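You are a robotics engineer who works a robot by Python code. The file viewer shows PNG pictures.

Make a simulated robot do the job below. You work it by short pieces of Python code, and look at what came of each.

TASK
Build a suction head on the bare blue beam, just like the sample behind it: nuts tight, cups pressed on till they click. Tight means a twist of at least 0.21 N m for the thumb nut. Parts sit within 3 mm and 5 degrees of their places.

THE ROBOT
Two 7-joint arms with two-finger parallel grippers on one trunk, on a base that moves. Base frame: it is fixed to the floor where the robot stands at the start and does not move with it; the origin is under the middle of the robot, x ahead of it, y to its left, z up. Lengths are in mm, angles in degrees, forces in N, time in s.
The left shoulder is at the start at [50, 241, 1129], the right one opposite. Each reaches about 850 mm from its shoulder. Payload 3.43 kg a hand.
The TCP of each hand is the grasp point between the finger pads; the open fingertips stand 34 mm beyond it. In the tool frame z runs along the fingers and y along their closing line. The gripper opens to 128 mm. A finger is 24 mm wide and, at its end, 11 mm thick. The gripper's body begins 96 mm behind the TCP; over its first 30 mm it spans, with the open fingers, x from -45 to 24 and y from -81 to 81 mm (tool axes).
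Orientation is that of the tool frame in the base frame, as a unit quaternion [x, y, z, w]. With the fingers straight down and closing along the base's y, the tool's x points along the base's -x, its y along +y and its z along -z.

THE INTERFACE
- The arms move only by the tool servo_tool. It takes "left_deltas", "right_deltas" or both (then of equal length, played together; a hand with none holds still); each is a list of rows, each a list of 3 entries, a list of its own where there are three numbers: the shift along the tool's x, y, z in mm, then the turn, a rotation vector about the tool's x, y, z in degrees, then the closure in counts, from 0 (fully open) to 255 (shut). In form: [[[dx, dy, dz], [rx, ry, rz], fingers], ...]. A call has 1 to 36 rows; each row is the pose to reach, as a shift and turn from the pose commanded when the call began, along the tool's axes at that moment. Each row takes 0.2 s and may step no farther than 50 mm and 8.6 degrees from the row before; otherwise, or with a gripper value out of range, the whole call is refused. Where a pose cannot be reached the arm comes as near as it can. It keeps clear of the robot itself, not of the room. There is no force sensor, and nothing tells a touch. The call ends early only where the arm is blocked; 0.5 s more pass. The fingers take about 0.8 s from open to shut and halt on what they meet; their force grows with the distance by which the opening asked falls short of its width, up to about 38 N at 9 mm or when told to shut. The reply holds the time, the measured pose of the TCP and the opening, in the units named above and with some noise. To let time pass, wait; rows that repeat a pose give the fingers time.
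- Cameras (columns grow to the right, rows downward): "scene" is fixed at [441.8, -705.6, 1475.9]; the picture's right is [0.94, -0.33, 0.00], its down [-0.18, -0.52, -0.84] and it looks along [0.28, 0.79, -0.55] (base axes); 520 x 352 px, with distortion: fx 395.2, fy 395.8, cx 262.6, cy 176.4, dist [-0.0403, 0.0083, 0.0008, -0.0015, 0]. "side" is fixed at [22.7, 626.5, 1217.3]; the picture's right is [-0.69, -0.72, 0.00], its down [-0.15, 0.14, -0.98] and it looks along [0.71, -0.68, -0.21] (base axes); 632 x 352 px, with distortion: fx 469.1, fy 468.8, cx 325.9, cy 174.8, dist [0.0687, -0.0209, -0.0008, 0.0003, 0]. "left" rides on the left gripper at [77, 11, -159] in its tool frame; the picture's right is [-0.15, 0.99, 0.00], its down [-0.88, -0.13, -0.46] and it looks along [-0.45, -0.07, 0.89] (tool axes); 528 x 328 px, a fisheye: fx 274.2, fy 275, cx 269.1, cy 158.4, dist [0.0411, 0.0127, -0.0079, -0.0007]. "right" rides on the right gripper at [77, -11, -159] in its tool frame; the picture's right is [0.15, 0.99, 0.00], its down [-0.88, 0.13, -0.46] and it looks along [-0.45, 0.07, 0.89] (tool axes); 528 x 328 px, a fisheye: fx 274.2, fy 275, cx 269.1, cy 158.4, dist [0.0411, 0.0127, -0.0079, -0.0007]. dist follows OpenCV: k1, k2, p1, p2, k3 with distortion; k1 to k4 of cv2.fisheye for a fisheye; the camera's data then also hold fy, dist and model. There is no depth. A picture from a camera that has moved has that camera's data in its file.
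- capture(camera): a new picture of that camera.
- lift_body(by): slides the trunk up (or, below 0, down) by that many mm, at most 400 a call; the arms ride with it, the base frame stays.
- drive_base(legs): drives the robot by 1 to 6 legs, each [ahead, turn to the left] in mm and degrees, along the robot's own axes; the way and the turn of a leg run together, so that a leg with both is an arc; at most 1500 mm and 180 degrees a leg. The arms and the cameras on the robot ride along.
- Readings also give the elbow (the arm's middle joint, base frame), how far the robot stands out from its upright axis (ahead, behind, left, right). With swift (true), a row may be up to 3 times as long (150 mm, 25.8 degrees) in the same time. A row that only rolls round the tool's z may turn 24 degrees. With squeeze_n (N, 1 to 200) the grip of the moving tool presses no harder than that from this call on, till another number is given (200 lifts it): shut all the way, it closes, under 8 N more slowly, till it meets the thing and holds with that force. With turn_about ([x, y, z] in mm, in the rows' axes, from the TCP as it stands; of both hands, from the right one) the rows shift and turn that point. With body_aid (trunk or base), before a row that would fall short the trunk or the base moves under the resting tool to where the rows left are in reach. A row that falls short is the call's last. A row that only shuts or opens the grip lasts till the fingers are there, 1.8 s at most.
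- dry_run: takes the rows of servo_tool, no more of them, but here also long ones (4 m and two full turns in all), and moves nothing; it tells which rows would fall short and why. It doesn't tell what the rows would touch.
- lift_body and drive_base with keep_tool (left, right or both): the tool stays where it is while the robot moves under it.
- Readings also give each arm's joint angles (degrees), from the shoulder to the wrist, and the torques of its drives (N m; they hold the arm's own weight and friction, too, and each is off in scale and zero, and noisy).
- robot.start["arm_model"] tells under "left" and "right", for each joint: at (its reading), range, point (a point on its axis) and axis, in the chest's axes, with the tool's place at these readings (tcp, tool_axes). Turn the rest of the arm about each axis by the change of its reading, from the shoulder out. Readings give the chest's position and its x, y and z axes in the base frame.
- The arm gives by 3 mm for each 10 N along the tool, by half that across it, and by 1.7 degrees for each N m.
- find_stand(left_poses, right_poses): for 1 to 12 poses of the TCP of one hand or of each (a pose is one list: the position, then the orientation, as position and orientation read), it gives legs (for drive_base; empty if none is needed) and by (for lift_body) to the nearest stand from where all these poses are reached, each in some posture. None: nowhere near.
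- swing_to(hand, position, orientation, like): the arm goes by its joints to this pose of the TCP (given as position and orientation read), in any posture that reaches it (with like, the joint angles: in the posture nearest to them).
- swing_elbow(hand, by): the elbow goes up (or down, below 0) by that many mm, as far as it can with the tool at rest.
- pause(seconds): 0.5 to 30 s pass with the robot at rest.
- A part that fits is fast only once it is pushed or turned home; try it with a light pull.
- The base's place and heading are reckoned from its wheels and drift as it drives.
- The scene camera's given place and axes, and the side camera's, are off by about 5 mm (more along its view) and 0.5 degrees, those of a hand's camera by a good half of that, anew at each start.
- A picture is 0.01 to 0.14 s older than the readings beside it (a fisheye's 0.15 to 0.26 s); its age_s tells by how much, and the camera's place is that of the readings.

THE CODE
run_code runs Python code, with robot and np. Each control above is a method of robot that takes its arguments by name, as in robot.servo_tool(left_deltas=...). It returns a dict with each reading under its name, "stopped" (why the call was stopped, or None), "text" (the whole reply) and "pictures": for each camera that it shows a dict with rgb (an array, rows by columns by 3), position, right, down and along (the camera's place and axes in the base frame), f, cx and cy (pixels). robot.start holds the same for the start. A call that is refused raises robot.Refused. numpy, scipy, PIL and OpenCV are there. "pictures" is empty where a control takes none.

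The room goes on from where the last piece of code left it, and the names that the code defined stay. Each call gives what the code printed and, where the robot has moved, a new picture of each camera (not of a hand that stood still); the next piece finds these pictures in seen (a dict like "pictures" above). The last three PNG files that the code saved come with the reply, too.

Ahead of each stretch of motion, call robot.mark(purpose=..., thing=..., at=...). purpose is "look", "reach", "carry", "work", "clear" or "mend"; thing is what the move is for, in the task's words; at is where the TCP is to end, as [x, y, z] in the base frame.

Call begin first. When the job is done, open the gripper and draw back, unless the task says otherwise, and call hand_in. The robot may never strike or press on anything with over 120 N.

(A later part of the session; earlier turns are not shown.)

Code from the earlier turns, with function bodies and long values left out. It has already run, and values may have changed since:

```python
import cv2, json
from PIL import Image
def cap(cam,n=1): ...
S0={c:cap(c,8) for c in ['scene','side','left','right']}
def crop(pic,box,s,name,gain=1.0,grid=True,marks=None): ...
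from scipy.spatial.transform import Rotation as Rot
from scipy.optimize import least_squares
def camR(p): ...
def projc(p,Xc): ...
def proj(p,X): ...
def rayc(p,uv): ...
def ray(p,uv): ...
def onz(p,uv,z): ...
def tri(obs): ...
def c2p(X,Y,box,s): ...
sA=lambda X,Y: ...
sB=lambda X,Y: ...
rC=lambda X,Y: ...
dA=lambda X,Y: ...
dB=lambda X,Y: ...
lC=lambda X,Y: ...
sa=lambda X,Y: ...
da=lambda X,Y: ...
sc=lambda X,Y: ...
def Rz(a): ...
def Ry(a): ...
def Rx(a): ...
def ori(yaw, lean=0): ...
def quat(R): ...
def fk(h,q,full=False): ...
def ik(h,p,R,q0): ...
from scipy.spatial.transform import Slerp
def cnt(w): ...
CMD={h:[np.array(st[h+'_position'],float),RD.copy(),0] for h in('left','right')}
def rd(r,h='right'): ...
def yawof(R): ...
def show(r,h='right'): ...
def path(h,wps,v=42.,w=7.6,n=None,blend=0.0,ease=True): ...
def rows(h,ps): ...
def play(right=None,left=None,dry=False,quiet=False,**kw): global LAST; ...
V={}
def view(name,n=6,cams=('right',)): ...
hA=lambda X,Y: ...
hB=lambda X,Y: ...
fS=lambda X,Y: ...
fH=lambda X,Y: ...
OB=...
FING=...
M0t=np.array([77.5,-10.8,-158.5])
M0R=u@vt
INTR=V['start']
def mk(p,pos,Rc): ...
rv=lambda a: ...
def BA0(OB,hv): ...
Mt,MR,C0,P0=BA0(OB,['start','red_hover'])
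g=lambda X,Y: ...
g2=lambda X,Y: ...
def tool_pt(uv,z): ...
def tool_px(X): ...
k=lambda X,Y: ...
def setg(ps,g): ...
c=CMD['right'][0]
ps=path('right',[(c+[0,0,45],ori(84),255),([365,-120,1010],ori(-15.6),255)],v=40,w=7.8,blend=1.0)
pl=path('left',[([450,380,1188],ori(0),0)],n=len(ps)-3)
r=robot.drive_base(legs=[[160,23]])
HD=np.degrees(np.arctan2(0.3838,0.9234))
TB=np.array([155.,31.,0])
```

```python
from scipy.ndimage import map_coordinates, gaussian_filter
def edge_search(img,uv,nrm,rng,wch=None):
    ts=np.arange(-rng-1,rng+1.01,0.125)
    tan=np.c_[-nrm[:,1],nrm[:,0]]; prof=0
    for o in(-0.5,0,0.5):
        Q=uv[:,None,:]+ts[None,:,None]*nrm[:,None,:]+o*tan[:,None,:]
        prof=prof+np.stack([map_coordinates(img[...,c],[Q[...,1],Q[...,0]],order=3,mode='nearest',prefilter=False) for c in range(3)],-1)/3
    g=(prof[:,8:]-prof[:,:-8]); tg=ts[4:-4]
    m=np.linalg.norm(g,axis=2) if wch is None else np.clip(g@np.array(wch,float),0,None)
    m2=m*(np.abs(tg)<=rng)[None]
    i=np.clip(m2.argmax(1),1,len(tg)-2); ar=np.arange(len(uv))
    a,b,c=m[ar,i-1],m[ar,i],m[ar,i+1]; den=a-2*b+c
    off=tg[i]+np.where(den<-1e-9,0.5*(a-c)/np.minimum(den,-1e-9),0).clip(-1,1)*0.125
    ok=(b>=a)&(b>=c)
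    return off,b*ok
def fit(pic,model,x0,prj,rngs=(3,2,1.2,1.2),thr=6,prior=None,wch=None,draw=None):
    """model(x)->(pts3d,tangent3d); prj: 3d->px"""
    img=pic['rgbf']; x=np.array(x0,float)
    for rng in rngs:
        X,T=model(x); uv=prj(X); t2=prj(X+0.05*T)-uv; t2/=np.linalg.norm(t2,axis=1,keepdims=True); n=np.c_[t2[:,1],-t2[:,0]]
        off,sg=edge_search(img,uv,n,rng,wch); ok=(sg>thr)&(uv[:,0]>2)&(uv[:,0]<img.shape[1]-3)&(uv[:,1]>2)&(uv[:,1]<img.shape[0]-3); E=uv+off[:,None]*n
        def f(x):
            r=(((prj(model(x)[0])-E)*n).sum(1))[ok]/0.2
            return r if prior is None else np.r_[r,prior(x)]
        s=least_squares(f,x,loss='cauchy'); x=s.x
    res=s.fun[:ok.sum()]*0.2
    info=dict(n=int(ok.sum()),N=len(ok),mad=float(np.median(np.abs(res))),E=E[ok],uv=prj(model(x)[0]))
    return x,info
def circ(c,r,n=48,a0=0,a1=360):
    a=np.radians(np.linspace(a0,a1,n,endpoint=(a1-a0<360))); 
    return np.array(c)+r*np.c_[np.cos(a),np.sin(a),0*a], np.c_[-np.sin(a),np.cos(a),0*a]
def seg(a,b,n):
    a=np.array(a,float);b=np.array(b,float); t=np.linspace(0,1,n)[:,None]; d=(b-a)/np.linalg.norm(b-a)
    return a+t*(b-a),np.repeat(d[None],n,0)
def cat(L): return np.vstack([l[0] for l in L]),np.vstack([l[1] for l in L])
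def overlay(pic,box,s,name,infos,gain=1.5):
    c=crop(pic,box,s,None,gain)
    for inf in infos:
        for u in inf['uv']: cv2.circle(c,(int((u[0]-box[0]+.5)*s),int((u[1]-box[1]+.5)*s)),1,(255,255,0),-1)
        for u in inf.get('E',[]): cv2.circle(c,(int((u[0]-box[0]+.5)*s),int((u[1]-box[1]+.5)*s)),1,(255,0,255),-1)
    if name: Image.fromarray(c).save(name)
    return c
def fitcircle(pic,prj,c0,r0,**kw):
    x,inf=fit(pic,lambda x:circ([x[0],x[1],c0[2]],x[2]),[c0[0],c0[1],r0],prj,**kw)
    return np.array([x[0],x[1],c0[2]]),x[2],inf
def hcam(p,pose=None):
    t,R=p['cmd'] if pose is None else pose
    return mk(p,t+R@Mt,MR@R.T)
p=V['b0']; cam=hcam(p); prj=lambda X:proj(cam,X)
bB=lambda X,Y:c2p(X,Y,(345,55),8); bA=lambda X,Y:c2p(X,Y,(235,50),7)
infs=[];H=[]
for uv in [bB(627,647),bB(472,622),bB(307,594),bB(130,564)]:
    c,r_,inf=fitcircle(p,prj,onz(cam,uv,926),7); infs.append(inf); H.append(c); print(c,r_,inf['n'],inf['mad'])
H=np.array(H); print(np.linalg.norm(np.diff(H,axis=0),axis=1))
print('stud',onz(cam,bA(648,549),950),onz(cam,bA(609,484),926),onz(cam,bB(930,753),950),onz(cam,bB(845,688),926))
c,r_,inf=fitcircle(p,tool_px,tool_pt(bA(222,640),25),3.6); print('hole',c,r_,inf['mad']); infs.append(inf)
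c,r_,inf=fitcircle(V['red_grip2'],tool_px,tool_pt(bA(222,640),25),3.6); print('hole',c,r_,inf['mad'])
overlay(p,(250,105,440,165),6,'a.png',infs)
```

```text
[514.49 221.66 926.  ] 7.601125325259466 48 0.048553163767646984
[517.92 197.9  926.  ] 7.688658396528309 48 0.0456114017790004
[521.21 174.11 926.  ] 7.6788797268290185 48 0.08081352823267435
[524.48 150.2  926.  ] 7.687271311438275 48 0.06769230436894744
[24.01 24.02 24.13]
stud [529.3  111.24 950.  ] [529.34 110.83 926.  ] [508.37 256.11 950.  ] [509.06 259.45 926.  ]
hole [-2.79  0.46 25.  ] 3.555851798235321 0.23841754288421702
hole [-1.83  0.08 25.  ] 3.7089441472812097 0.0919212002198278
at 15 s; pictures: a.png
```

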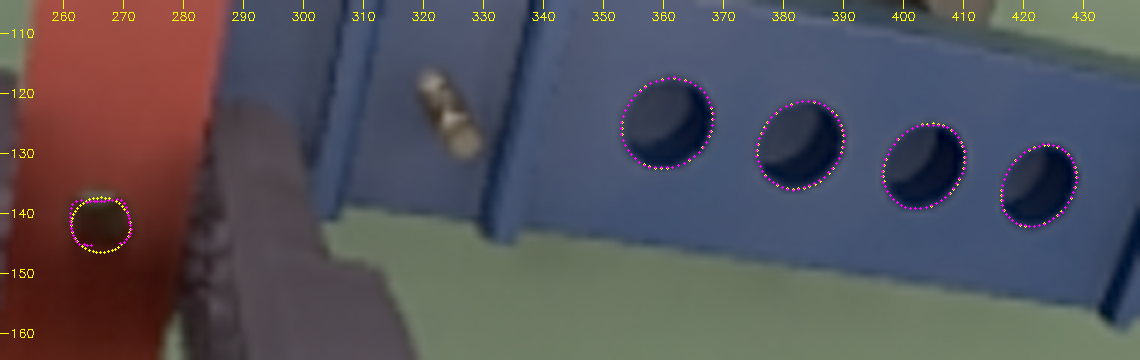

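```python
def barmodel(L,W,a0,a1,hole=True,far=True):
    # bar frame = tool-like: x along, z down, origin at centre of the top face
    S=[seg([a0,-W/2,0],[-16,-W/2,0],12),seg([16,-W/2,0],[a1,-W/2,0],24),seg([a0,W/2,0],[-16,W/2,0],20),seg([16,W/2,0],[a1,W/2,0],24)]
    S+=[seg([L/2,-9,0],[L/2,9,0],12)]
    if far: S+=[seg([-L/2,-9.5,0],[-L/2,-4.5,0],5),seg([-L/2,5.5,0],[-L/2,9.5,0],5)]
    return cat(S)
def posed(m,x):
    R=rv(x[3:6]); return m[0]@R.T+x[:3],m[1]@R.T
def hexa(cx,z,af,rot=0):
    r=af/np.sqrt(3); P_=[np.array([cx+r*np.cos(np.radians(rot+60*i)),r*np.sin(np.radians(rot+60*i)),z]) for i in range(7)]
    return [seg(P_[i]*0.8+P_[i+1]*0.2,P_[i]*0.2+P_[i+1]*0.8,4) for i in range(6)]
for nm in ['red_grip2','b0']:
    p=V[nm]
    mod=lambda x:posed(cat([barmodel(x[6],x[7],-54,54)]+([circ([0,0,0],3.7,24)] if nm!='b0' else [])),x)
    x,inf=fit(p,mod,[-1.8,0.1,25,0,0,0,116,22],tool_px,rngs=(1.5,1,1),prior=lambda x:np.r_[(x[2]-25)/0.01,x[3]/0.2,x[4]/0.3])
    print(nm,x,inf['n'],inf['N'],inf['mad'])
    infs=[inf]; hh=[]
    for cx in(43.2,-46.8):
        m=lambda y:posed(cat(hexa(0,0,y[2],y[3])),np.r_[y[0],y[1],22.5,0,0,0])
        y,i2=fit(p,m,[cx,0.1,13,0],tool_px,rngs=(1.5,1,1)); print('  hex',y,i2['mad']); infs.append(i2)
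    overlay(p,(230,45,310,215),7,'a.png' if nm!='b0' else 'b.png',infs)
```

```text
red_grip2 [ -1.84  -0.05  25.    -0.04  -0.08  -0.11 114.18  21.73] 126 126 0.07452958522383324
  hex [42.6  -0.01 12.47  0.16] 0.08721441574442561
  hex [-46.58   0.17  12.49   1.06] 0.10545453588267598
b0 [ -1.1   -0.11  25.    -0.06   0.13  -0.01 115.86  21.69] 102 102 0.11094091520185792
  hex [42.8  -0.13 12.48 -0.59] 0.14400398623379332
  hex [-46.68   0.01  13.03  -2.01] 0.14544081153888067
at 15 s; pictures: a.png, b.png
```

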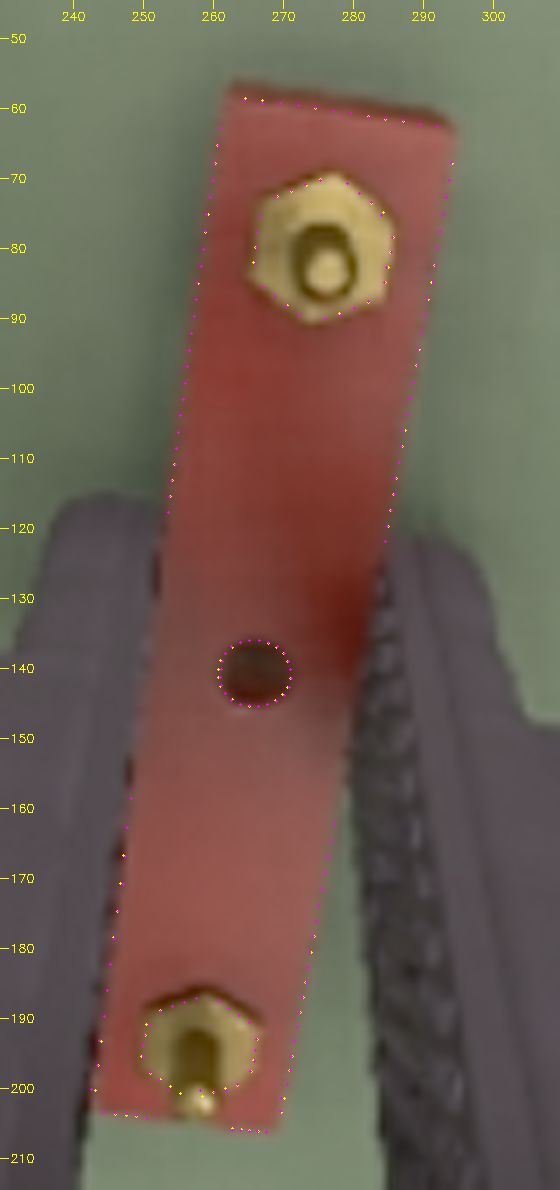

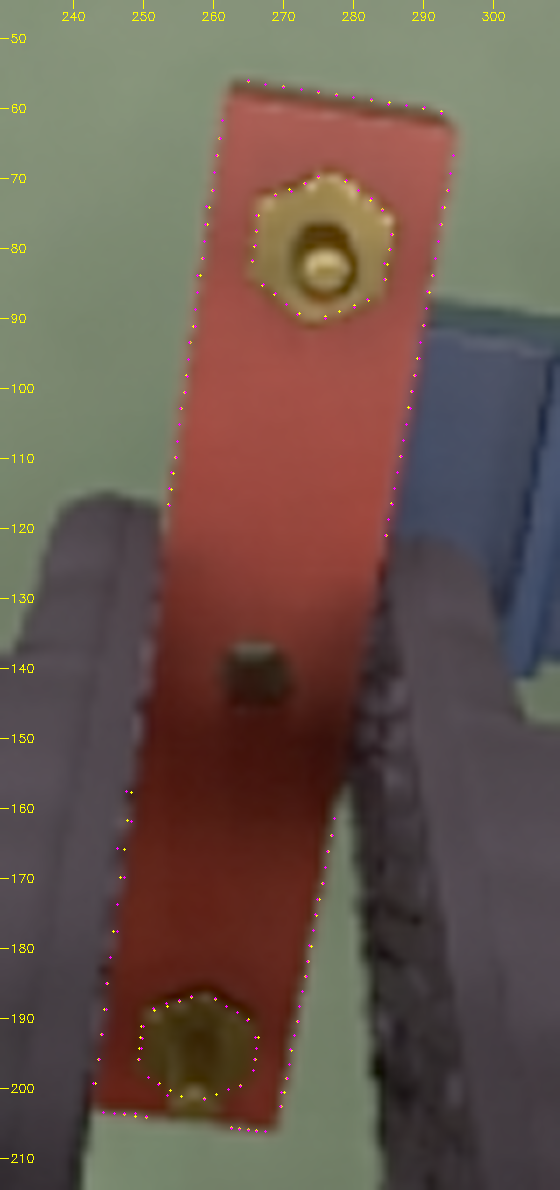

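```python
crop(V['b0'],(312,108,338,138),30,'a.png',1.5)
crop(V['b0'],(442,130,472,160),30,'b.png',1.5)
crop(V['b0'],(10,105,150,225),7,'c.png',1.4)
```

```text
at 15 s; pictures: a.png, b.png, c.png
```

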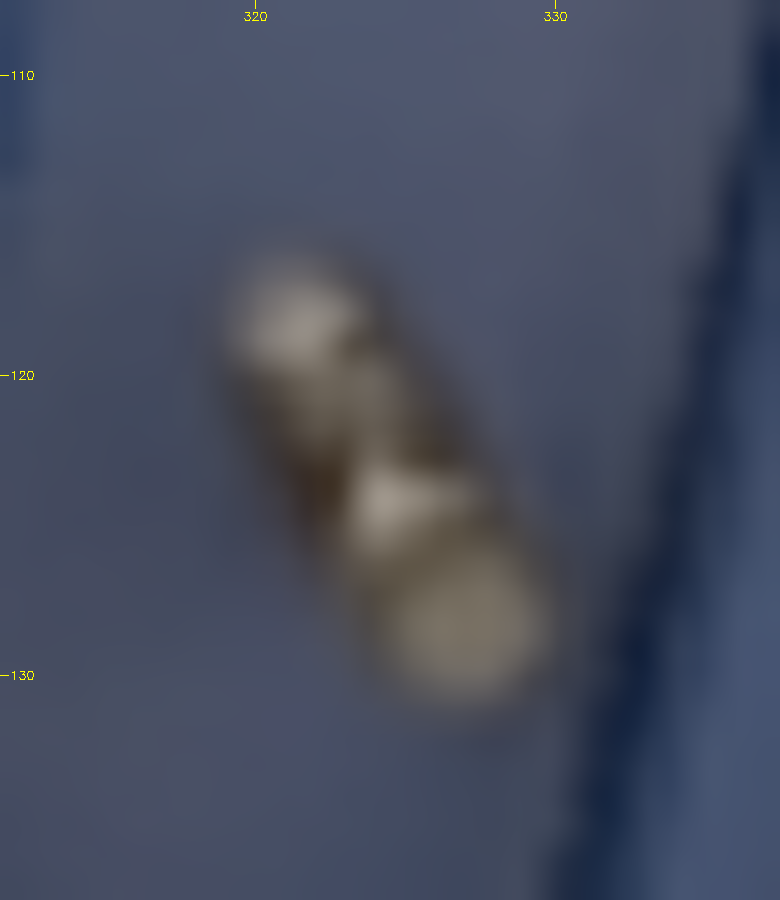

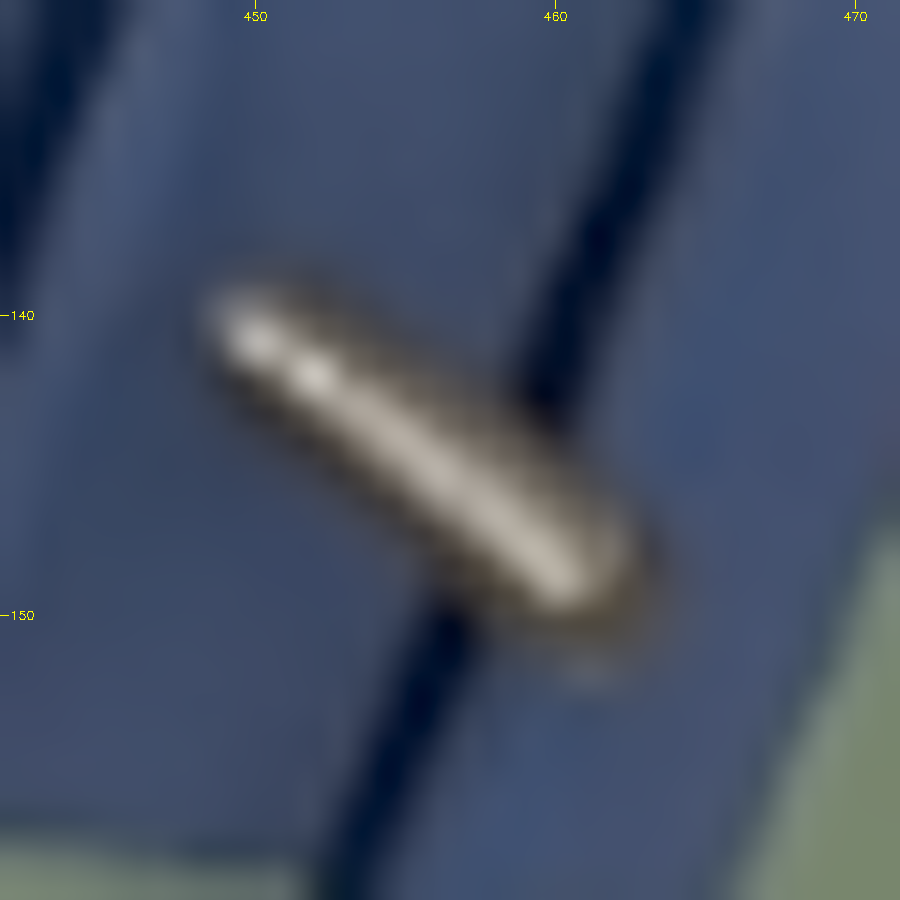

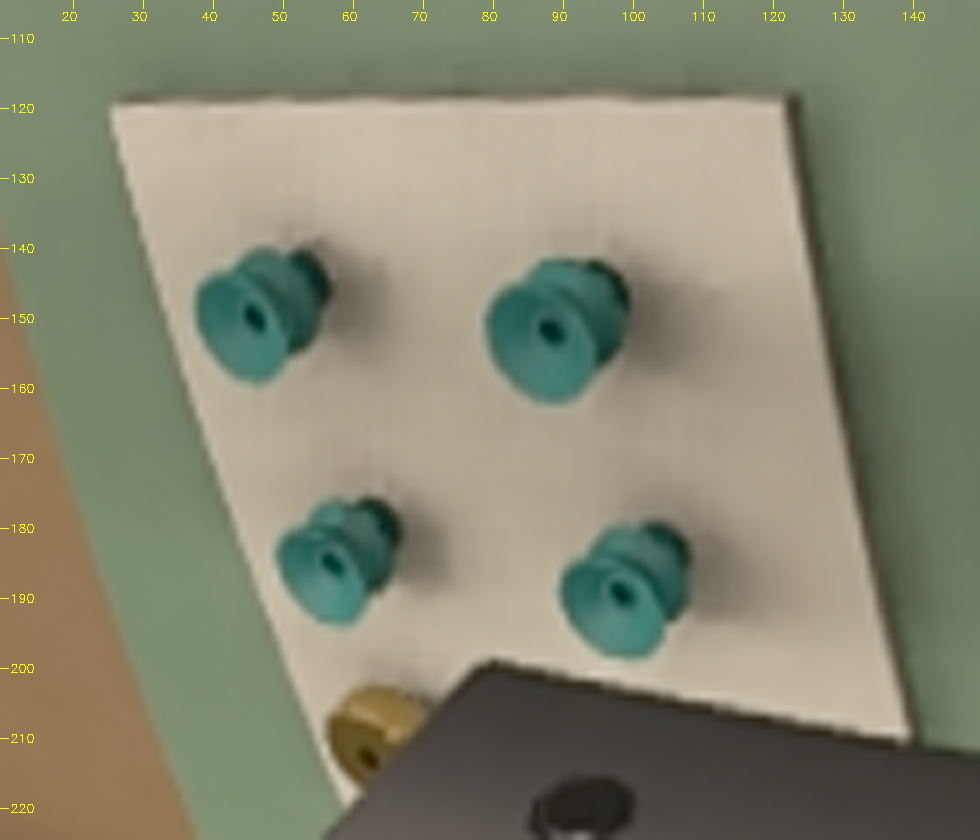

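```python
bC=lambda X,Y:c2p(X,Y,(10,105),7); bS=lambda X,Y:c2p(X,Y,(315,185),10)
cam=hcam(V['b0'])
for k,c in zip(['h1','h2','h3','h4'],H): OB[k]['b0']=tuple(proj(cam,c)[0])
OB['studR_top']['b0']=(327.0,128.57); OB['studL_top']['b0']=(461.4,149.2)
OB['screwNR']['b0']=bA(740,193); OB['screwNL']['b0']=bB(536,296)
OB['matNL']['b0']=bC(786,97); OB['matNR']['b0']=bC(108,103)
for k,uv in dict(cuph1=bC(552,331),cuph2=bC(255,317),cuph3=bC(623,592),cuph4=bC(332,564),nut2=bC(369,757)).items(): OB[k]['b0']=uv
OB['beamNL']['b0']=bB(1073,590)
# refine bores in the side view by circle fits
for k in ['h1','h2','h3','h4']:
    c,r_,inf=fitcircle(S0['side'],lambda X:proj(C0['side'],X),P0[k],7.6,rngs=(1.2,1,1)); u=proj(C0['side'],c)[0]; print(k,u-OB[k]['side'],r_); OB[k]['side']=tuple(u)
# close views of the sheet while gripping
for nm in ['red_grip','red_grip2']:
    cam=hcam(V[nm])
    for k in ['cuph1','cuph2','cuph3','cuph4']:
        u=proj(cam,P0[k])[0]
        if u[0]>8 and u[1]>8:
            c,r_,inf=fitcircle(V[nm],lambda X:proj(cam,X),P0[k],2.8,rngs=(3,2,1.2,1)); print(nm,k,c-P0[k],r_,inf['mad'])
            if inf['mad']<0.2 and 2<r_<3.5: OB[k][nm]=tuple(proj(cam,c)[0])
OT={'tipN':dict(hand=(275.8,83.2),b0_side=bS(638,277)),'tipF':dict(hand=(257.7,201.7),b0_side=bS(200,184))}
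OT['cFL']=dict(hand=bA(243,1095),b0_side=bS(107,265)); OT['cNL']=dict(hand=bA(421,97),b0_side=bS(667,389)); OT['cNR']=dict(hand=bA(195,62),b0_side=bS(733,366))
PRE={'start','red_hover','red_grip','red_grip2','predrive'}; LOOSE={'red_hover':(2.5,0.5)}
FING=[(uv,[np.sign(X[0])*11.3,X[1],X[2]]) for uv,X in FING[:4]]
DIST=[('h1','h4',72.,0.1)]
def BA(OB,OT,verbose=True):
    names=[k for k in OB if len(OB[k])>1]; tn=list(OT); fx=['scene','side','left']
    hv=sorted({c for k in names for c in OB[k] if c not in fx}|{c.rsplit('_',1)[0] for k in tn for c in OT[k] if c!='hand'})
    X0=[tri([((C0[c] if c in fx else hcam(V[c])),uv) for c,uv in OB[k].items()])[0] for k in names]
    T0=[]
    for k in tn:
        ob=[]
        for c,uv in OT[k].items():
            if c=='hand': ob.append((mk(INTR,Mt,MR),uv))
            else:
                v,f_=c.rsplit('_',1); t,R=V[v]['cmd']; ob.append((mk(C0[f_],R.T@(C0[f_]['position']-t),camR(C0[f_])@R),uv))
        T0.append(tri(ob)[0])
    sig=np.r_[[3]*3,[.3]*3,([5]*3+[.5]*3)*2,[3]*3+[.3]*3,[5,5,.7,.05,.05,1],np.ravel([[LOOSE.get(c,(.5,.1))[0]]*3+[LOOSE.get(c,(.5,.1))[1]]*3 for c in hv])]
    ns=len(sig)
    def un(x):
        mt=M0t+x[:3]; mr=M0R@rv(x[3:6]).T; C={}; PS={}; Rp=rv(x[27:30]); tp=x[24:27]; c0=np.array([500,0,900.]); pre=lambda t:Rp@(t-c0)+c0+tp
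        for j,c in enumerate(fx):
            i=6+6*j; C[c]=mk(S0[c],pre(S0[c]['position']+x[i:i+3]),camR(S0[c])@rv(x[i+3:i+6]).T@Rp.T)
        i=30
        for c in hv:
            t=(V[c]['tcp'][0]+V[c]['cmd'][0])/2+x[i:i+3]; R=rv(x[i+3:i+6])@Slerp([0,1],Rot.from_matrix([V[c]['tcp'][1],V[c]['cmd'][1]]))(0.5).as_matrix(); i+=6
            if c in PRE: t=pre(t); R=Rp@R
            C[c]=mk(V[c],t+R@mt,mr@R.T); PS[c]=(t,R)
        Y=x[ns:].reshape(-1,3)
        return mt,mr,C,PS,Y[:len(names)],Y[len(names):]
    idx={}
    for j,k in enumerate(names):
        for c,uv in OB[k].items(): idx.setdefault(c,([],[],[])); idx[c][0].append(j); idx[c][1].append(uv); idx[c][2].append(0.12 if k in('h1','h2','h3','h4') and c not in('scene','left') else 0.3)
    def f(x):
        mt,mr,C,PS,X,XT=un(x); r=[x[:ns]/sig]
        for c,(j,uv,sg) in idx.items(): r.append(((proj(C[c],X[j])-np.array(uv))/np.array(sg)[:,None]).ravel())
        for k,Xk in zip(tn,XT):
            for c,uv in OT[k].items():
                if c=='hand': r.append((projc(INTR,(Xk-mt)@mr.T)[0]-uv)/0.3)
                else:
                    v,f_=c.rsplit('_',1); r.append((proj(C[f_],PS[v][0]+PS[v][1]@Xk)[0]-uv)/0.3)
        for uv,Xt in FING: r.append((projc(INTR,(np.array(Xt)-mt)@mr.T)[0]-uv)/0.6)
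        D=dict(zip(names,X))
        for a,b,d,sg in DIST: r.append([(np.linalg.norm(D[a]-D[b])-d)/sg])
        r.append(np.array([D['h1'][2]-D['h4'][2],D['studL_top'][2]-D['studR_top'][2],D['matNL'][2]-D['matNR'][2],D['matNL'][2]-D['matFL'][2]])/0.2)
        return np.concatenate(r)
    s=least_squares(f,np.r_[np.zeros(ns),np.ravel(X0),np.ravel(T0)],loss='soft_l1',x_scale='jac')
    mt,mr,C,PS,X,XT=un(s.x); cov=np.linalg.inv(s.jac.T@s.jac)
    if verbose:
        for n_,row in zip(['mount']+fx+['drive']+hv,s.x[:ns].reshape(-1,6)): print(n_,row)
        print('rms',np.sqrt(np.mean(s.fun**2)),'sd mount',np.sqrt(np.diag(cov))[:6],mt)
    return mt,mr,C,PS,dict(zip(names,X)),dict(zip(tn,XT))
mt,mr,C1,PS1,P1,T1=BA(OB,OT)
for k in P1:
    if 'b0' in OB[k] or k in('redhole','studR_bot','studL_bot'): print(k,P1[k],{c:(proj(C1[c],P1[k])[0]-uv).round(1).tolist() for c,uv in OB[k].items()})
print(T1); print(PS1['b0'][0],yawof(PS1['b0'][1]))
```

```text
h1 [0.08 0.15] 7.558627214305716
h2 [0.11 0.2 ] 7.481178988133173
h3 [0.07 0.17] 7.3663664035547045
h4 [0.11 0.19] 7.305989295198104
red_grip cuph1 [0.93 1.07 0.  ] 3.0934718688911027 0.04490695576927255
red_grip cuph2 [1.43 1.   0.  ] 3.0962799738389917 0.038664057667266966
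red_grip cuph3 [1.   1.32 0.  ] 3.0403513816988474 0.09013379250965613
red_grip cuph4 [1.42 1.33 0.  ] 3.051652114802863 0.03339996134231574
red_grip2 cuph1 [0.33 0.71 0.  ] 3.1447711198085506 0.05813607693512607
red_grip2 cuph3 [0.55 0.99 0.  ] 3.127936468460644 0.05842079224489202
mount [-2.03  0.14  3.38 -0.44 -0.03 -0.13]
scene [ 6.59  1.86 -4.88 -0.22 -0.09  0.35]
side [ 2.55 -2.48 -1.13  0.11  0.21 -0.15]
left [-1.05  3.33  0.21  0.23  0.    0.03]
drive [ 2.35 -0.17  0.17  0.   -0.    0.08]
b0 [-0.02  0.   -0.09  0.03 -0.02 -0.  ]
red_grip [-0.26  0.03 -0.02  0.01 -0.   -0.01]
red_grip2 [ 0.37 -0.23  0.23 -0.01 -0.03 -0.03]
red_hover [-0.64 -0.21  0.5  -0.16 -0.09 -0.01]
start [-0.06  0.14 -0.08  0.04  0.03  0.05]
rms 0.4891281566363323 sd mount [0.58 0.59 0.78 0.12 0.11 0.15] [  75.47  -10.66 -155.12]
studL_top [509.24 259.01 948.81] {'scene': [-0.1, 0.5], 'side': [0.4, 0.1], 'b0': [0.1, 0.8]}
studL_bot [508.99 259.21 925.03] {'scene': [-0.0, 0.1], 'side': [-0.0, -0.0]}
studR_top [529.61 111.19 948.82] {'scene': [0.2, -0.0], 'side': [-0.2, -0.2], 'left': [0.3, -0.1], 'b0': [-0.1, -0.2]}
studR_bot [528.8  110.74 925.09] {'scene': [-0.1, -0.1], 'side': [-0.1, 0.0], 'left': [-0.2, -0.1]}
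h1 [514.13 221.14 926.3 ] {'scene': [-0.1, 0.1], 'side': [0.1, 0.0], 'left': [0.1, -0.2], 'b0': [-0.0, 0.0]}
h2 [517.47 197.39 926.26] {'scene': [-0.2, 0.2], 'side': [-0.0, -0.0], 'left': [-0.0, 0.2], 'b0': [-0.0, -0.0]}
h3 [520.77 173.66 926.18] {'scene': [0.0, 0.1], 'side': [-0.0, -0.0], 'left': [0.1, 0.1], 'b0': [-0.0, -0.0]}
h4 [524.02 149.79 926.26] {'scene': [0.1, 0.2], 'side': [-0.0, -0.0], 'left': [-0.1, -0.0], 'b0': [0.1, 0.0]}
redhole [ 519.   -188.05  862.11] {'scene': [0.1, -0.1], 'side': [-0.0, -0.1], 'start': [0.0, -0.3], 'red_hover': [-0.0, -0.0]}
matNL [ 611.03 -112.94  854.79] {'scene': [-0.1, 0.0], 'side': [-0.1, 0.1], 'start': [-0.2, 0.1], 'red_hover': [0.3, -0.0], 'b0': [-0.0, 0.3]}
matNR [ 649.38 -288.64  854.82] {'scene': [-0.1, 0.0], 'side': [0.1, 0.1], 'start': [0.2, -0.4], 'red_hover': [-0.2, -0.1], 'b0': [0.1, 0.1]}
nut2 [ 794.38 -220.42  872.1 ] {'scene': [0.0, -0.1], 'side': [-0.0, 0.0], 'red_hover': [0.1, -0.0], 'b0': [-0.0, 0.0]}
screwNR [493.47 134.17 860.71] {'scene': [0.2, -0.3], 'side': [0.2, 0.2], 'left': [0.0, 0.1], 'b0': [0.0, -0.0]}
screwNL [480.36 227.32 860.51] {'scene': [0.2, -0.4], 'side': [0.3, 0.1], 'b0': [0.0, 0.1]}
beamNL [483.45 291.44 925.52] {'scene': [-0.1, -0.1], 'side': [-0.1, -0.0], 'b0': [-0.1, -0.1]}
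cuph1 [ 660.58 -153.51  874.16] {'scene': [-0.0, 0.1], 'start': [-0.0, 0.1], 'red_hover': [-0.0, -0.0], 'b0': [0.0, -0.1], 'red_grip': [0.0, 0.0], 'red_grip2': [-0.1, 0.0]}
cuph2 [ 677.76 -231.52  874.01] {'scene': [0.1, 0.0], 'start': [0.3, 0.2], 'red_hover': [-0.1, -0.0], 'b0': [-0.1, -0.1], 'red_grip': [0.1, -0.0]}
cuph3 [ 719.15 -140.63  873.89] {'scene': [-0.1, 0.0], 'red_hover': [0.1, -0.0], 'b0': [0.0, 0.2], 'red_grip': [0.0, 0.1], 'red_grip2': [-0.1, -0.1]}
cuph4 [ 736.15 -218.78  874.05] {'scene': [-0.0, -0.1], 'red_hover': [0.1, 0.0], 'b0': [0.1, -0.1], 'red_grip': [-0.1, -0.1]}
{'tipN': array([42.37, -0.26, 12.33]), 'tipF': array([-47.13,   0.32,  12.69]), 'cFL': array([-60.15,  11.13,  26.82]), 'cNL': array([54.81, 10.63, 25.94]), 'cNR': array([ 54.58, -10.57,  27.44])}
[ 537.43   59.79 1009.51] 6.9236007287936046
at 15 s; pictures: none, as the robot has not moved
```

```python
Mt,MR=mt,mr
def tail(ps,k=1):
    # soften the arrival: split the last step so that the pictures are taken at rest
    if len(ps)<2: a=(CMD['right'][0],CMD['right'][1])
    else: a=ps[-2]
    b=ps[-1]; return ps+[b]*k
robot.mark(purpose='carry',thing='red bar',at=[527.7,111.3,967])
ps=path('right',[([529,104,1004],ori(7.85),255),([527.7,111.35,994.5],ori(7.85),255)],v=18,blend=0.6)
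r=play(tail(ps)); print(len(ps))
view('b1',10,('right','side'))
BEAM=dict(c=np.array([519.1,185.5,926.2]),yaw=97.89)
def bores(x,which=(0,1,2,3),n=32):
    d=np.array([np.cos(np.radians(x[3])),np.sin(np.radians(x[3])),0])
    return cat([circ(x[:3]+d*(36-24*i),x[4],n) for i in which])
def beamfit(p,which=(0,1,2,3),x0=None,zsig=1.0,ysig=1.0):
    cam=hcam(p); x0=np.r_[BEAM['c']+[.6,.5,.5],BEAM['yaw'],7.65] if x0 is None else x0
    x,inf=fit(p,lambda x:bores(x,which),x0,lambda X:proj(cam,X),rngs=(3,2,1.2,1),prior=lambda x:np.r_[(x[2]-x0[2])/zsig,(x[3]-x0[3])/ysig])
    d=np.array([np.cos(np.radians(x[3])),np.sin(np.radians(x[3])),0])
    print('beam',x,'mad',round(inf['mad'],3),inf['n'],'studR',x[:3]-75*d,'studL',x[:3]+75*d)
    return x,inf
x,inf=beamfit(V['b0']); x,inf=beamfit(V['b1'])
t,R=V['b1']['cmd']; print('hole',t+R@[-2.5,0,40.4])
overlay(V['b1'],(220,45,450,215),5,'a.png',[inf])
crop(V['b1_side'],(300,205,380,275),13,'b.png',1.5,marks=proj(C1['side'],[[529.5,111.2,949],[529.5,111.2,926]]))
```

```text
t 16.4 right pos [527.7 110.4 993.2] err [ 0.   -0.95 -1.3 ] rot err [ 0.46 -0.08 -0.05] w 21.3 stopped None
   q [111.6, 27.3, -94.9, 110.9, 109.5, -87.7, 97.2] tau [11.36, 0.37, 6.47, -1.65, -0.12, 0.02, 0.03]
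6
beam [519.59 185.69 926.8   97.99   7.65] mad 0.066 128 studR [530.02 111.42 926.8 ] studL [509.16 259.97 926.8 ]
beam [518.41 185.74 925.23  98.04   7.66] mad 0.066 128 studR [528.89 111.48 925.23] studL [507.92 260.   925.23]
hole [530.18 111.69 954.1 ]
at 16 s; pictures: scene, right, side, a.png, b.png
```

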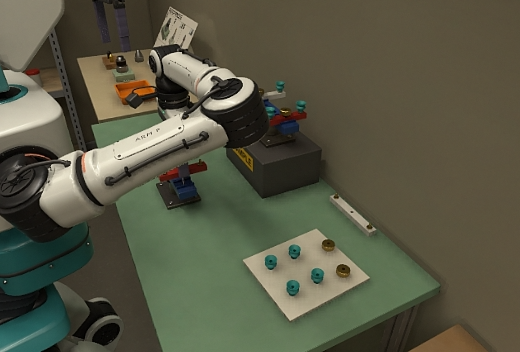

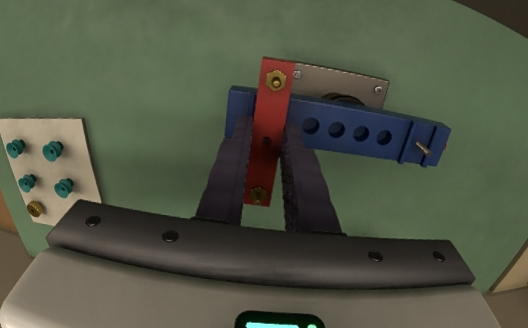

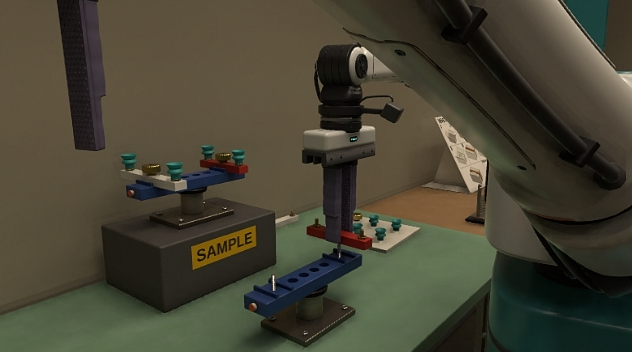

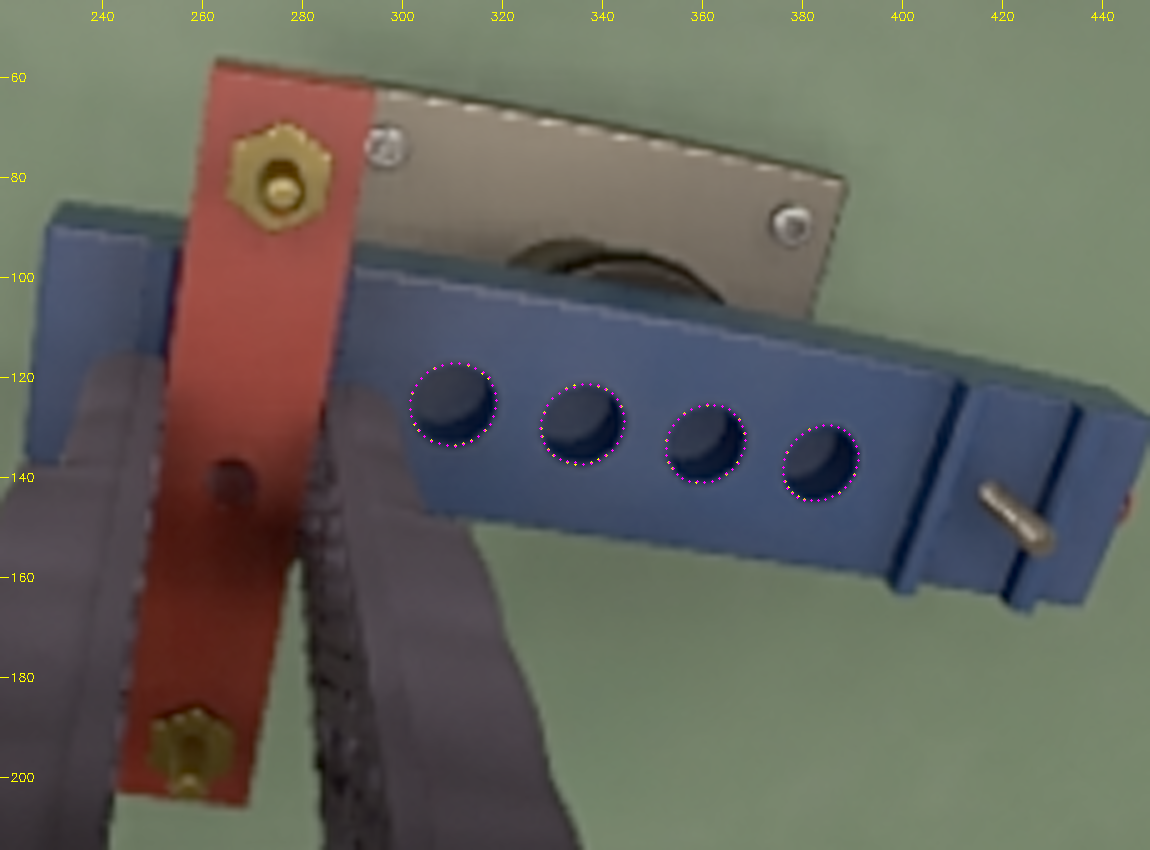

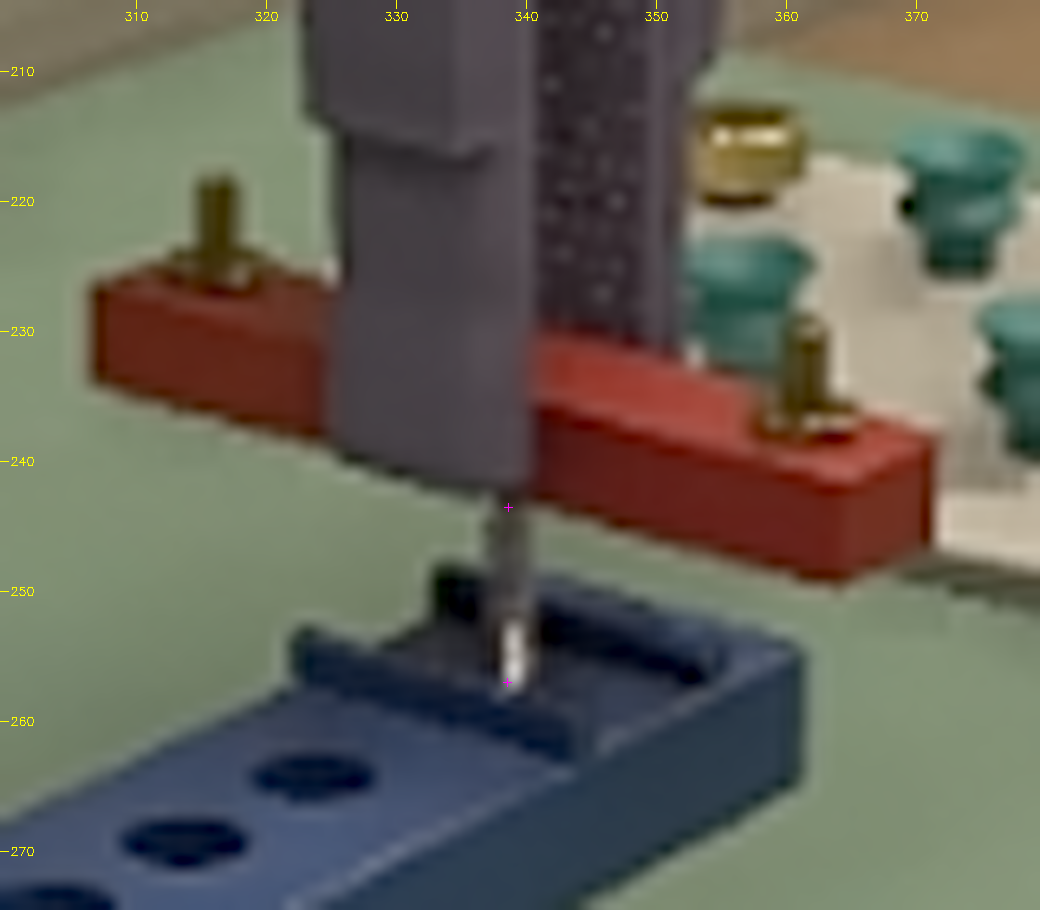

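```python
ps=path('right',[([526.4,111.15,992],ori(7.95),255),([526.4,111.15,981],ori(7.95),255)],v=4,blend=0.3)
r=play(tail(ps)); print(len(ps))
view('b2',8,('right','side'))
x,inf=beamfit(V['b2']); t,R=V['b2']['cmd']; print('hole',t+R@[-2.5,0,40.4])
overlay(V['b2'],(220,45,450,215),5,'a.png',[inf])
crop(V['b2_side'],(300,205,380,275),13,'b.png',1.5)
```

```text
t 17.9 right pos [525.7 110.9 987.6] err [-0.7  -0.25  6.6 ] rot err [ 0.25 -0.33 -0.15] w 21.3 stopped None
   q [111.0, 26.7, -95.2, 111.2, 108.6, -87.3, 97.9] tau [5.81, -1.12, 1.49, -0.14, 0.02, 0.19, 0.02]
6
beam [518.59 183.8  917.99  97.96   7.68] mad 0.068 128 studR [528.98 109.52 917.99] studL [508.2  258.07 917.99]
hole [528.88 111.5  940.6 ]
at 18 s; pictures: scene, right, side, a.png, b.png
```

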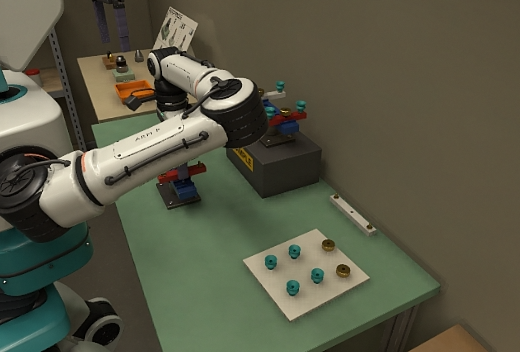

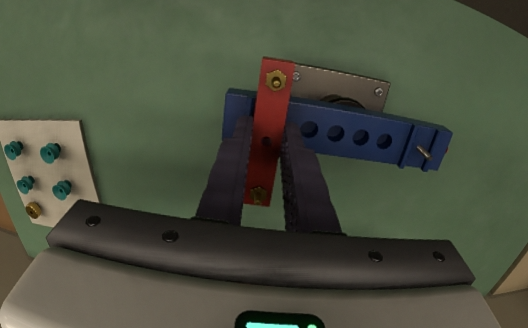

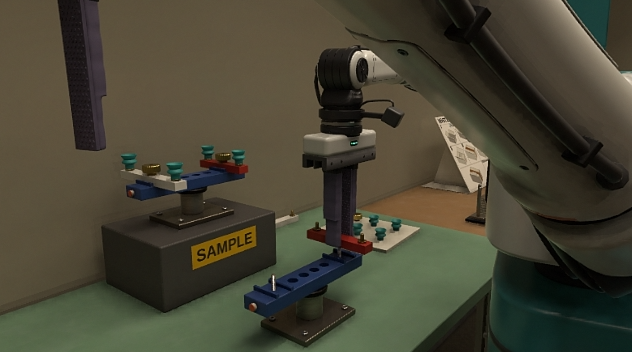

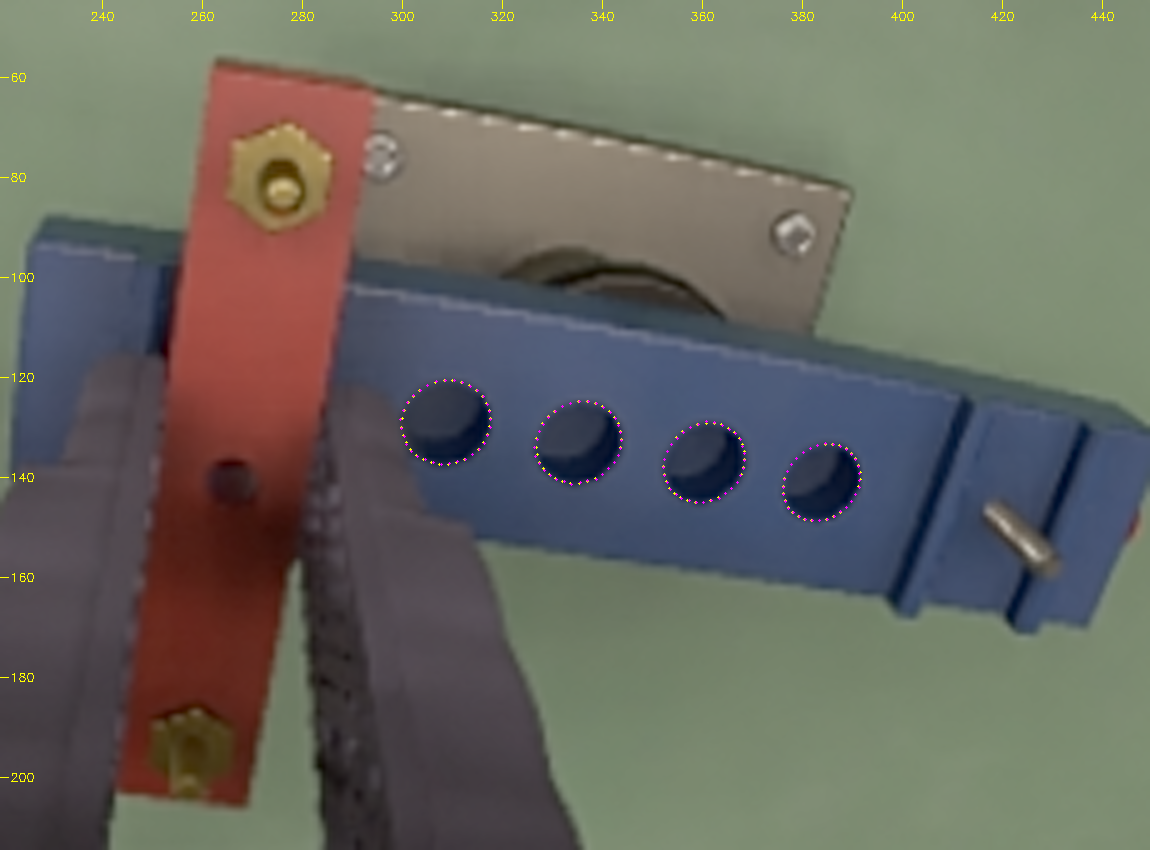

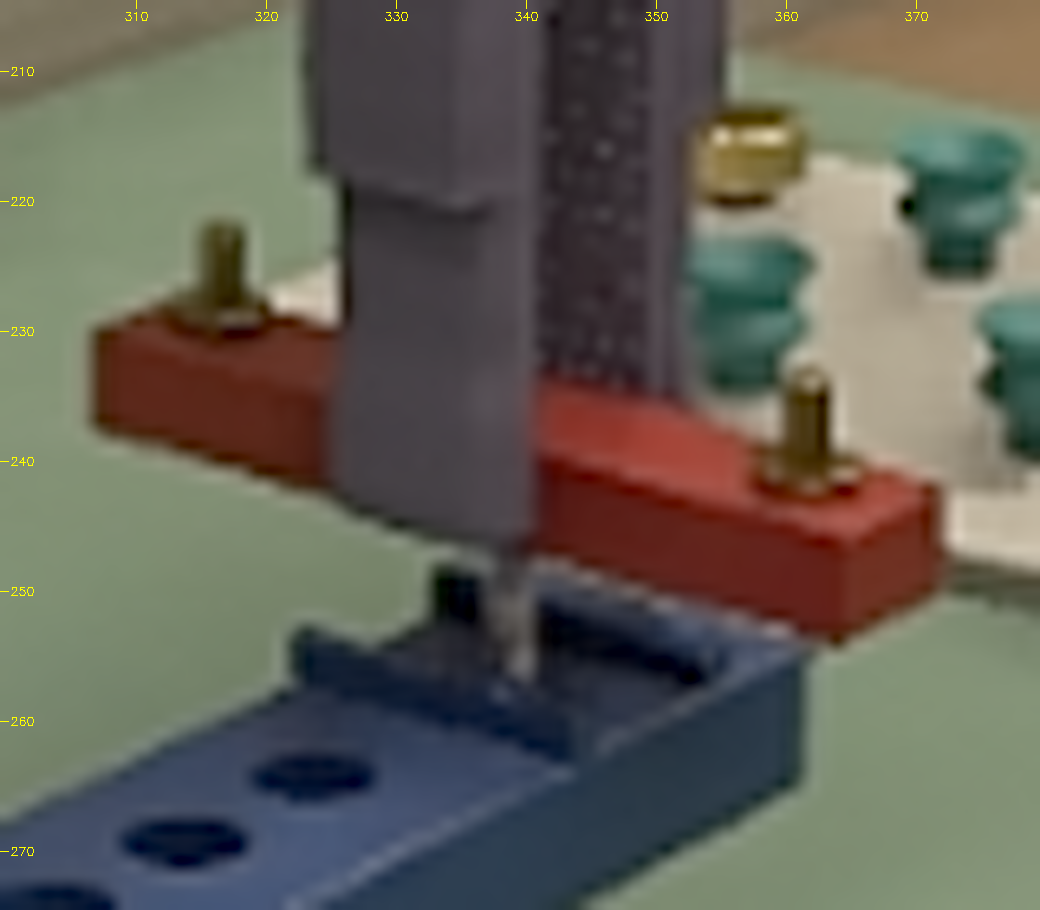

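```python
def landmarks(p,keys):
    """circle landmarks -> refined pixel centres"""
    cam=p.get('cam') or hcam(p,p['tcp']); out={}
    for k in keys:
        r0=RAD[k]; u=proj(cam,P1[k])[0]
        if not(8<u[0]<520 and 8<u[1]<200+ (u[0]-80)*0.1): continue
        c,r_,inf=fitcircle(p,lambda X:proj(cam,X),P1[k],r0,rngs=(3,2,1.2,1))
        if inf['mad']<0.16 and abs(r_-r0)<0.12*r0+0.2 and inf['n']>36: out[k]=tuple(proj(cam,c)[0])
        else: print('drop',k,round(r_,2),round(inf['mad'],2))
    return out
RAD={**{k:7.66 for k in('h1','h2','h3','h4')},**{k:3.1 for k in('cuph1','cuph2','cuph3','cuph4')}}
def pnp(p,obs,sig_r=0.3,sig_t=5):
    t0,R0=p['tcp']; ks=list(obs); X=np.array([P1[k] for k in ks]); U=np.array([obs[k] for k in ks]); sg=np.array([0.08 if k[0]=='h' else 0.25 for k in ks])[:,None]
    f=lambda x:np.r_[((proj(hcam(p,(t0+x[:3],rv(x[3:])@R0)),X)-U)/sg).ravel(),x[:3]/sig_t,x[3:]/sig_r]
    s=least_squares(f,np.zeros(6),loss='soft_l1'); t,R=t0+s.x[:3],rv(s.x[3:])@R0
    print(' pnp',t,'d(read)',s.x,'d(cmd)',t-p['cmd'][0],np.degrees(Rot.from_matrix(R@p['cmd'][1].T).as_rotvec()),'res',np.abs(s.fun[:-6]*np.repeat(sg,2)).max().round(2))
    p['pose']=(t,R); return t,R
for nm in['b0','b1','b2']:
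    ob=landmarks(V[nm],RAD); print(nm,list(ob)); t,R=pnp(V[nm],ob); print('  hole',t+R@[-2.5,0,40.4],'stud',P1['studR_top'])
    print('  side px of barb tips',proj(C1['side'],[t+R@T1['tipF'],t+R@T1['tipN']]).ravel())
sS=lambda X,Y:c2p(X,Y,(300,205),13)
print('seen b1',sS(218,180),sS(807,320),'b2',sS(222,224),sS(809,373))
crop(V['b2'],(250,125,285,160),25,'a.png',2.2)
```

```text
drop cuph3 -0.0 0.07
drop cuph4 0.0 0.04
b0 ['h1', 'h2', 'h3', 'h4', 'cuph1', 'cuph2']
 pnp [ 537.39   59.92 1009.41] d(read) [ 0.59  0.62  0.21 -0.06  0.03 -0.03] d(cmd) [-0.72 -0.36 -0.59] [ 0.05  0.03 -0.12] res 0.06
  hole [539.84  60.25 969.01] stud [529.61 111.19 948.82]
  side px of barb tips [334.7  203.13 378.3  212.27]
drop cuph2 0.0 0.03
drop cuph3 0.0 0.06
drop cuph4 0.0 0.07
b1 ['h1', 'h2', 'h3', 'h4', 'cuph1']
 pnp [528.27 110.79 994.95] d(read) [ 0.57  0.39  1.75 -0.16  0.03 -0.03] d(cmd) [ 0.57 -0.56  0.45] [ 0.3  -0.06 -0.09] res 0.07
  hole [530.79 111.34 954.56] stud [529.61 111.19 948.82]
  side px of barb tips [316.51 218.34 361.54 229.02]
drop cuph2 0.0 0.04
drop cuph3 -0.0 0.06
drop cuph4 0.0 0.05
b2 ['h1', 'h2', 'h3', 'h4', 'cuph1']
 pnp [526.44 112.72 989.4 ] d(read) [ 0.74  1.82  1.8  -0.21  0.15 -0.02] d(cmd) [0.04 1.57 8.4 ] [ 0.04 -0.18 -0.17] res 0.14
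  hole [529.05 113.09 949.01] stud [529.61 111.19 948.82]
  side px of barb tips [316.42 221.99 361.54 233.05]
seen b1 (316.2692307692308, 218.34615384615384) (361.5769230769231, 229.1153846153846) b2 (316.5769230769231, 221.73076923076923) (361.7307692307692, 233.19230769230768)
at 18 s; pictures: a.png
```

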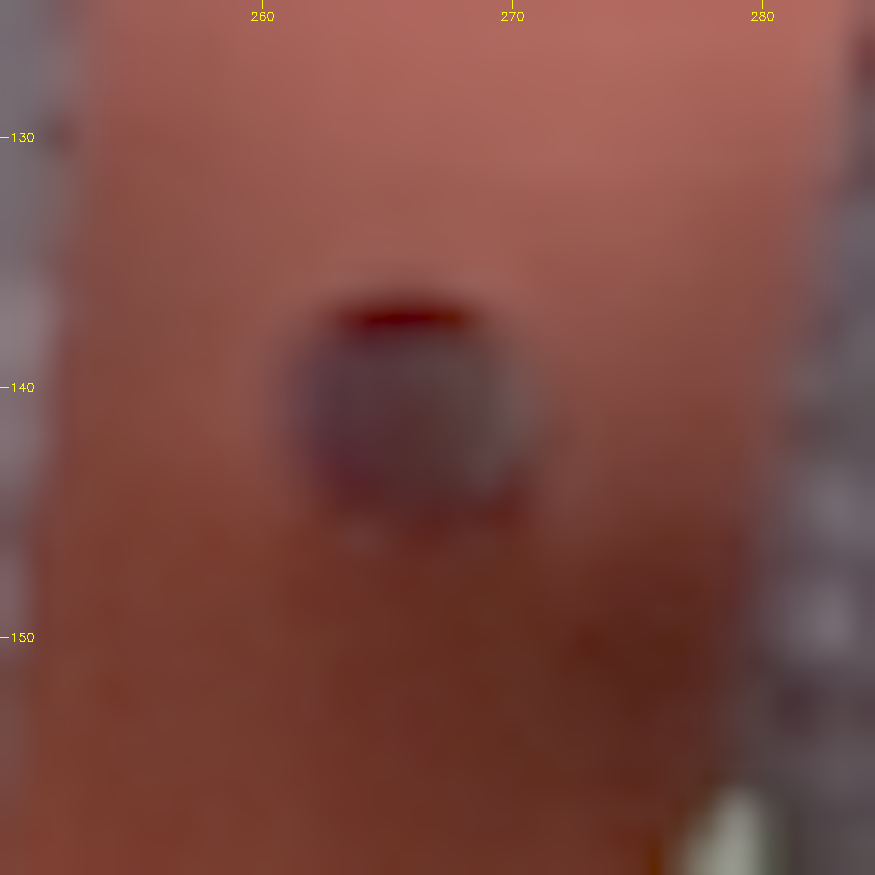

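```python
robot.mark(purpose='mend',thing='red bar',at=[526.7,109.5,986])
R_=ori(7.95)
ps=[(np.array(p),R_,255) for p in ([526.4,111.15,987.5],[526.5,110.6,988],[526.6,110.0,987.5],[526.7,109.5,986.5],[526.7,109.5,986],[526.7,109.5,986],[526.7,109.5,986])]
r=play(ps)
def loc(nm,n=8,cams=('right','side'),keys=None):
    view(nm,n,cams); ob=landmarks(V[nm],keys or ['h1','h2','h3','h4','cuph1']); return pnp(V[nm],ob)
t,R=loc('b3'); print('hole',t+R@[-2.5,0,40.4])
crop(V['b3_side'],(300,205,380,275),13,'b.png',1.5)
```

```text
t 19.4 right pos [526.1 110.8 984.2] err [-0.6  1.3 -1.8] rot err [ 0.    0.   -0.27] w 21.3 stopped None
   q [110.8, 27.2, -95.3, 111.6, 108.6, -87.2, 97.9] tau [11.81, 0.56, 6.35, -1.72, 0.03, -0.33, -0.02]
 pnp [526.31 109.77 986.86] d(read) [ 0.21 -1.03  2.66  0.04  0.02  0.14] d(cmd) [-0.39  0.27  0.86] [ 0.04  0.02 -0.13] res 0.05
hole [528.77 110.14 946.46]
at 19 s; pictures: scene, side, b.png
```

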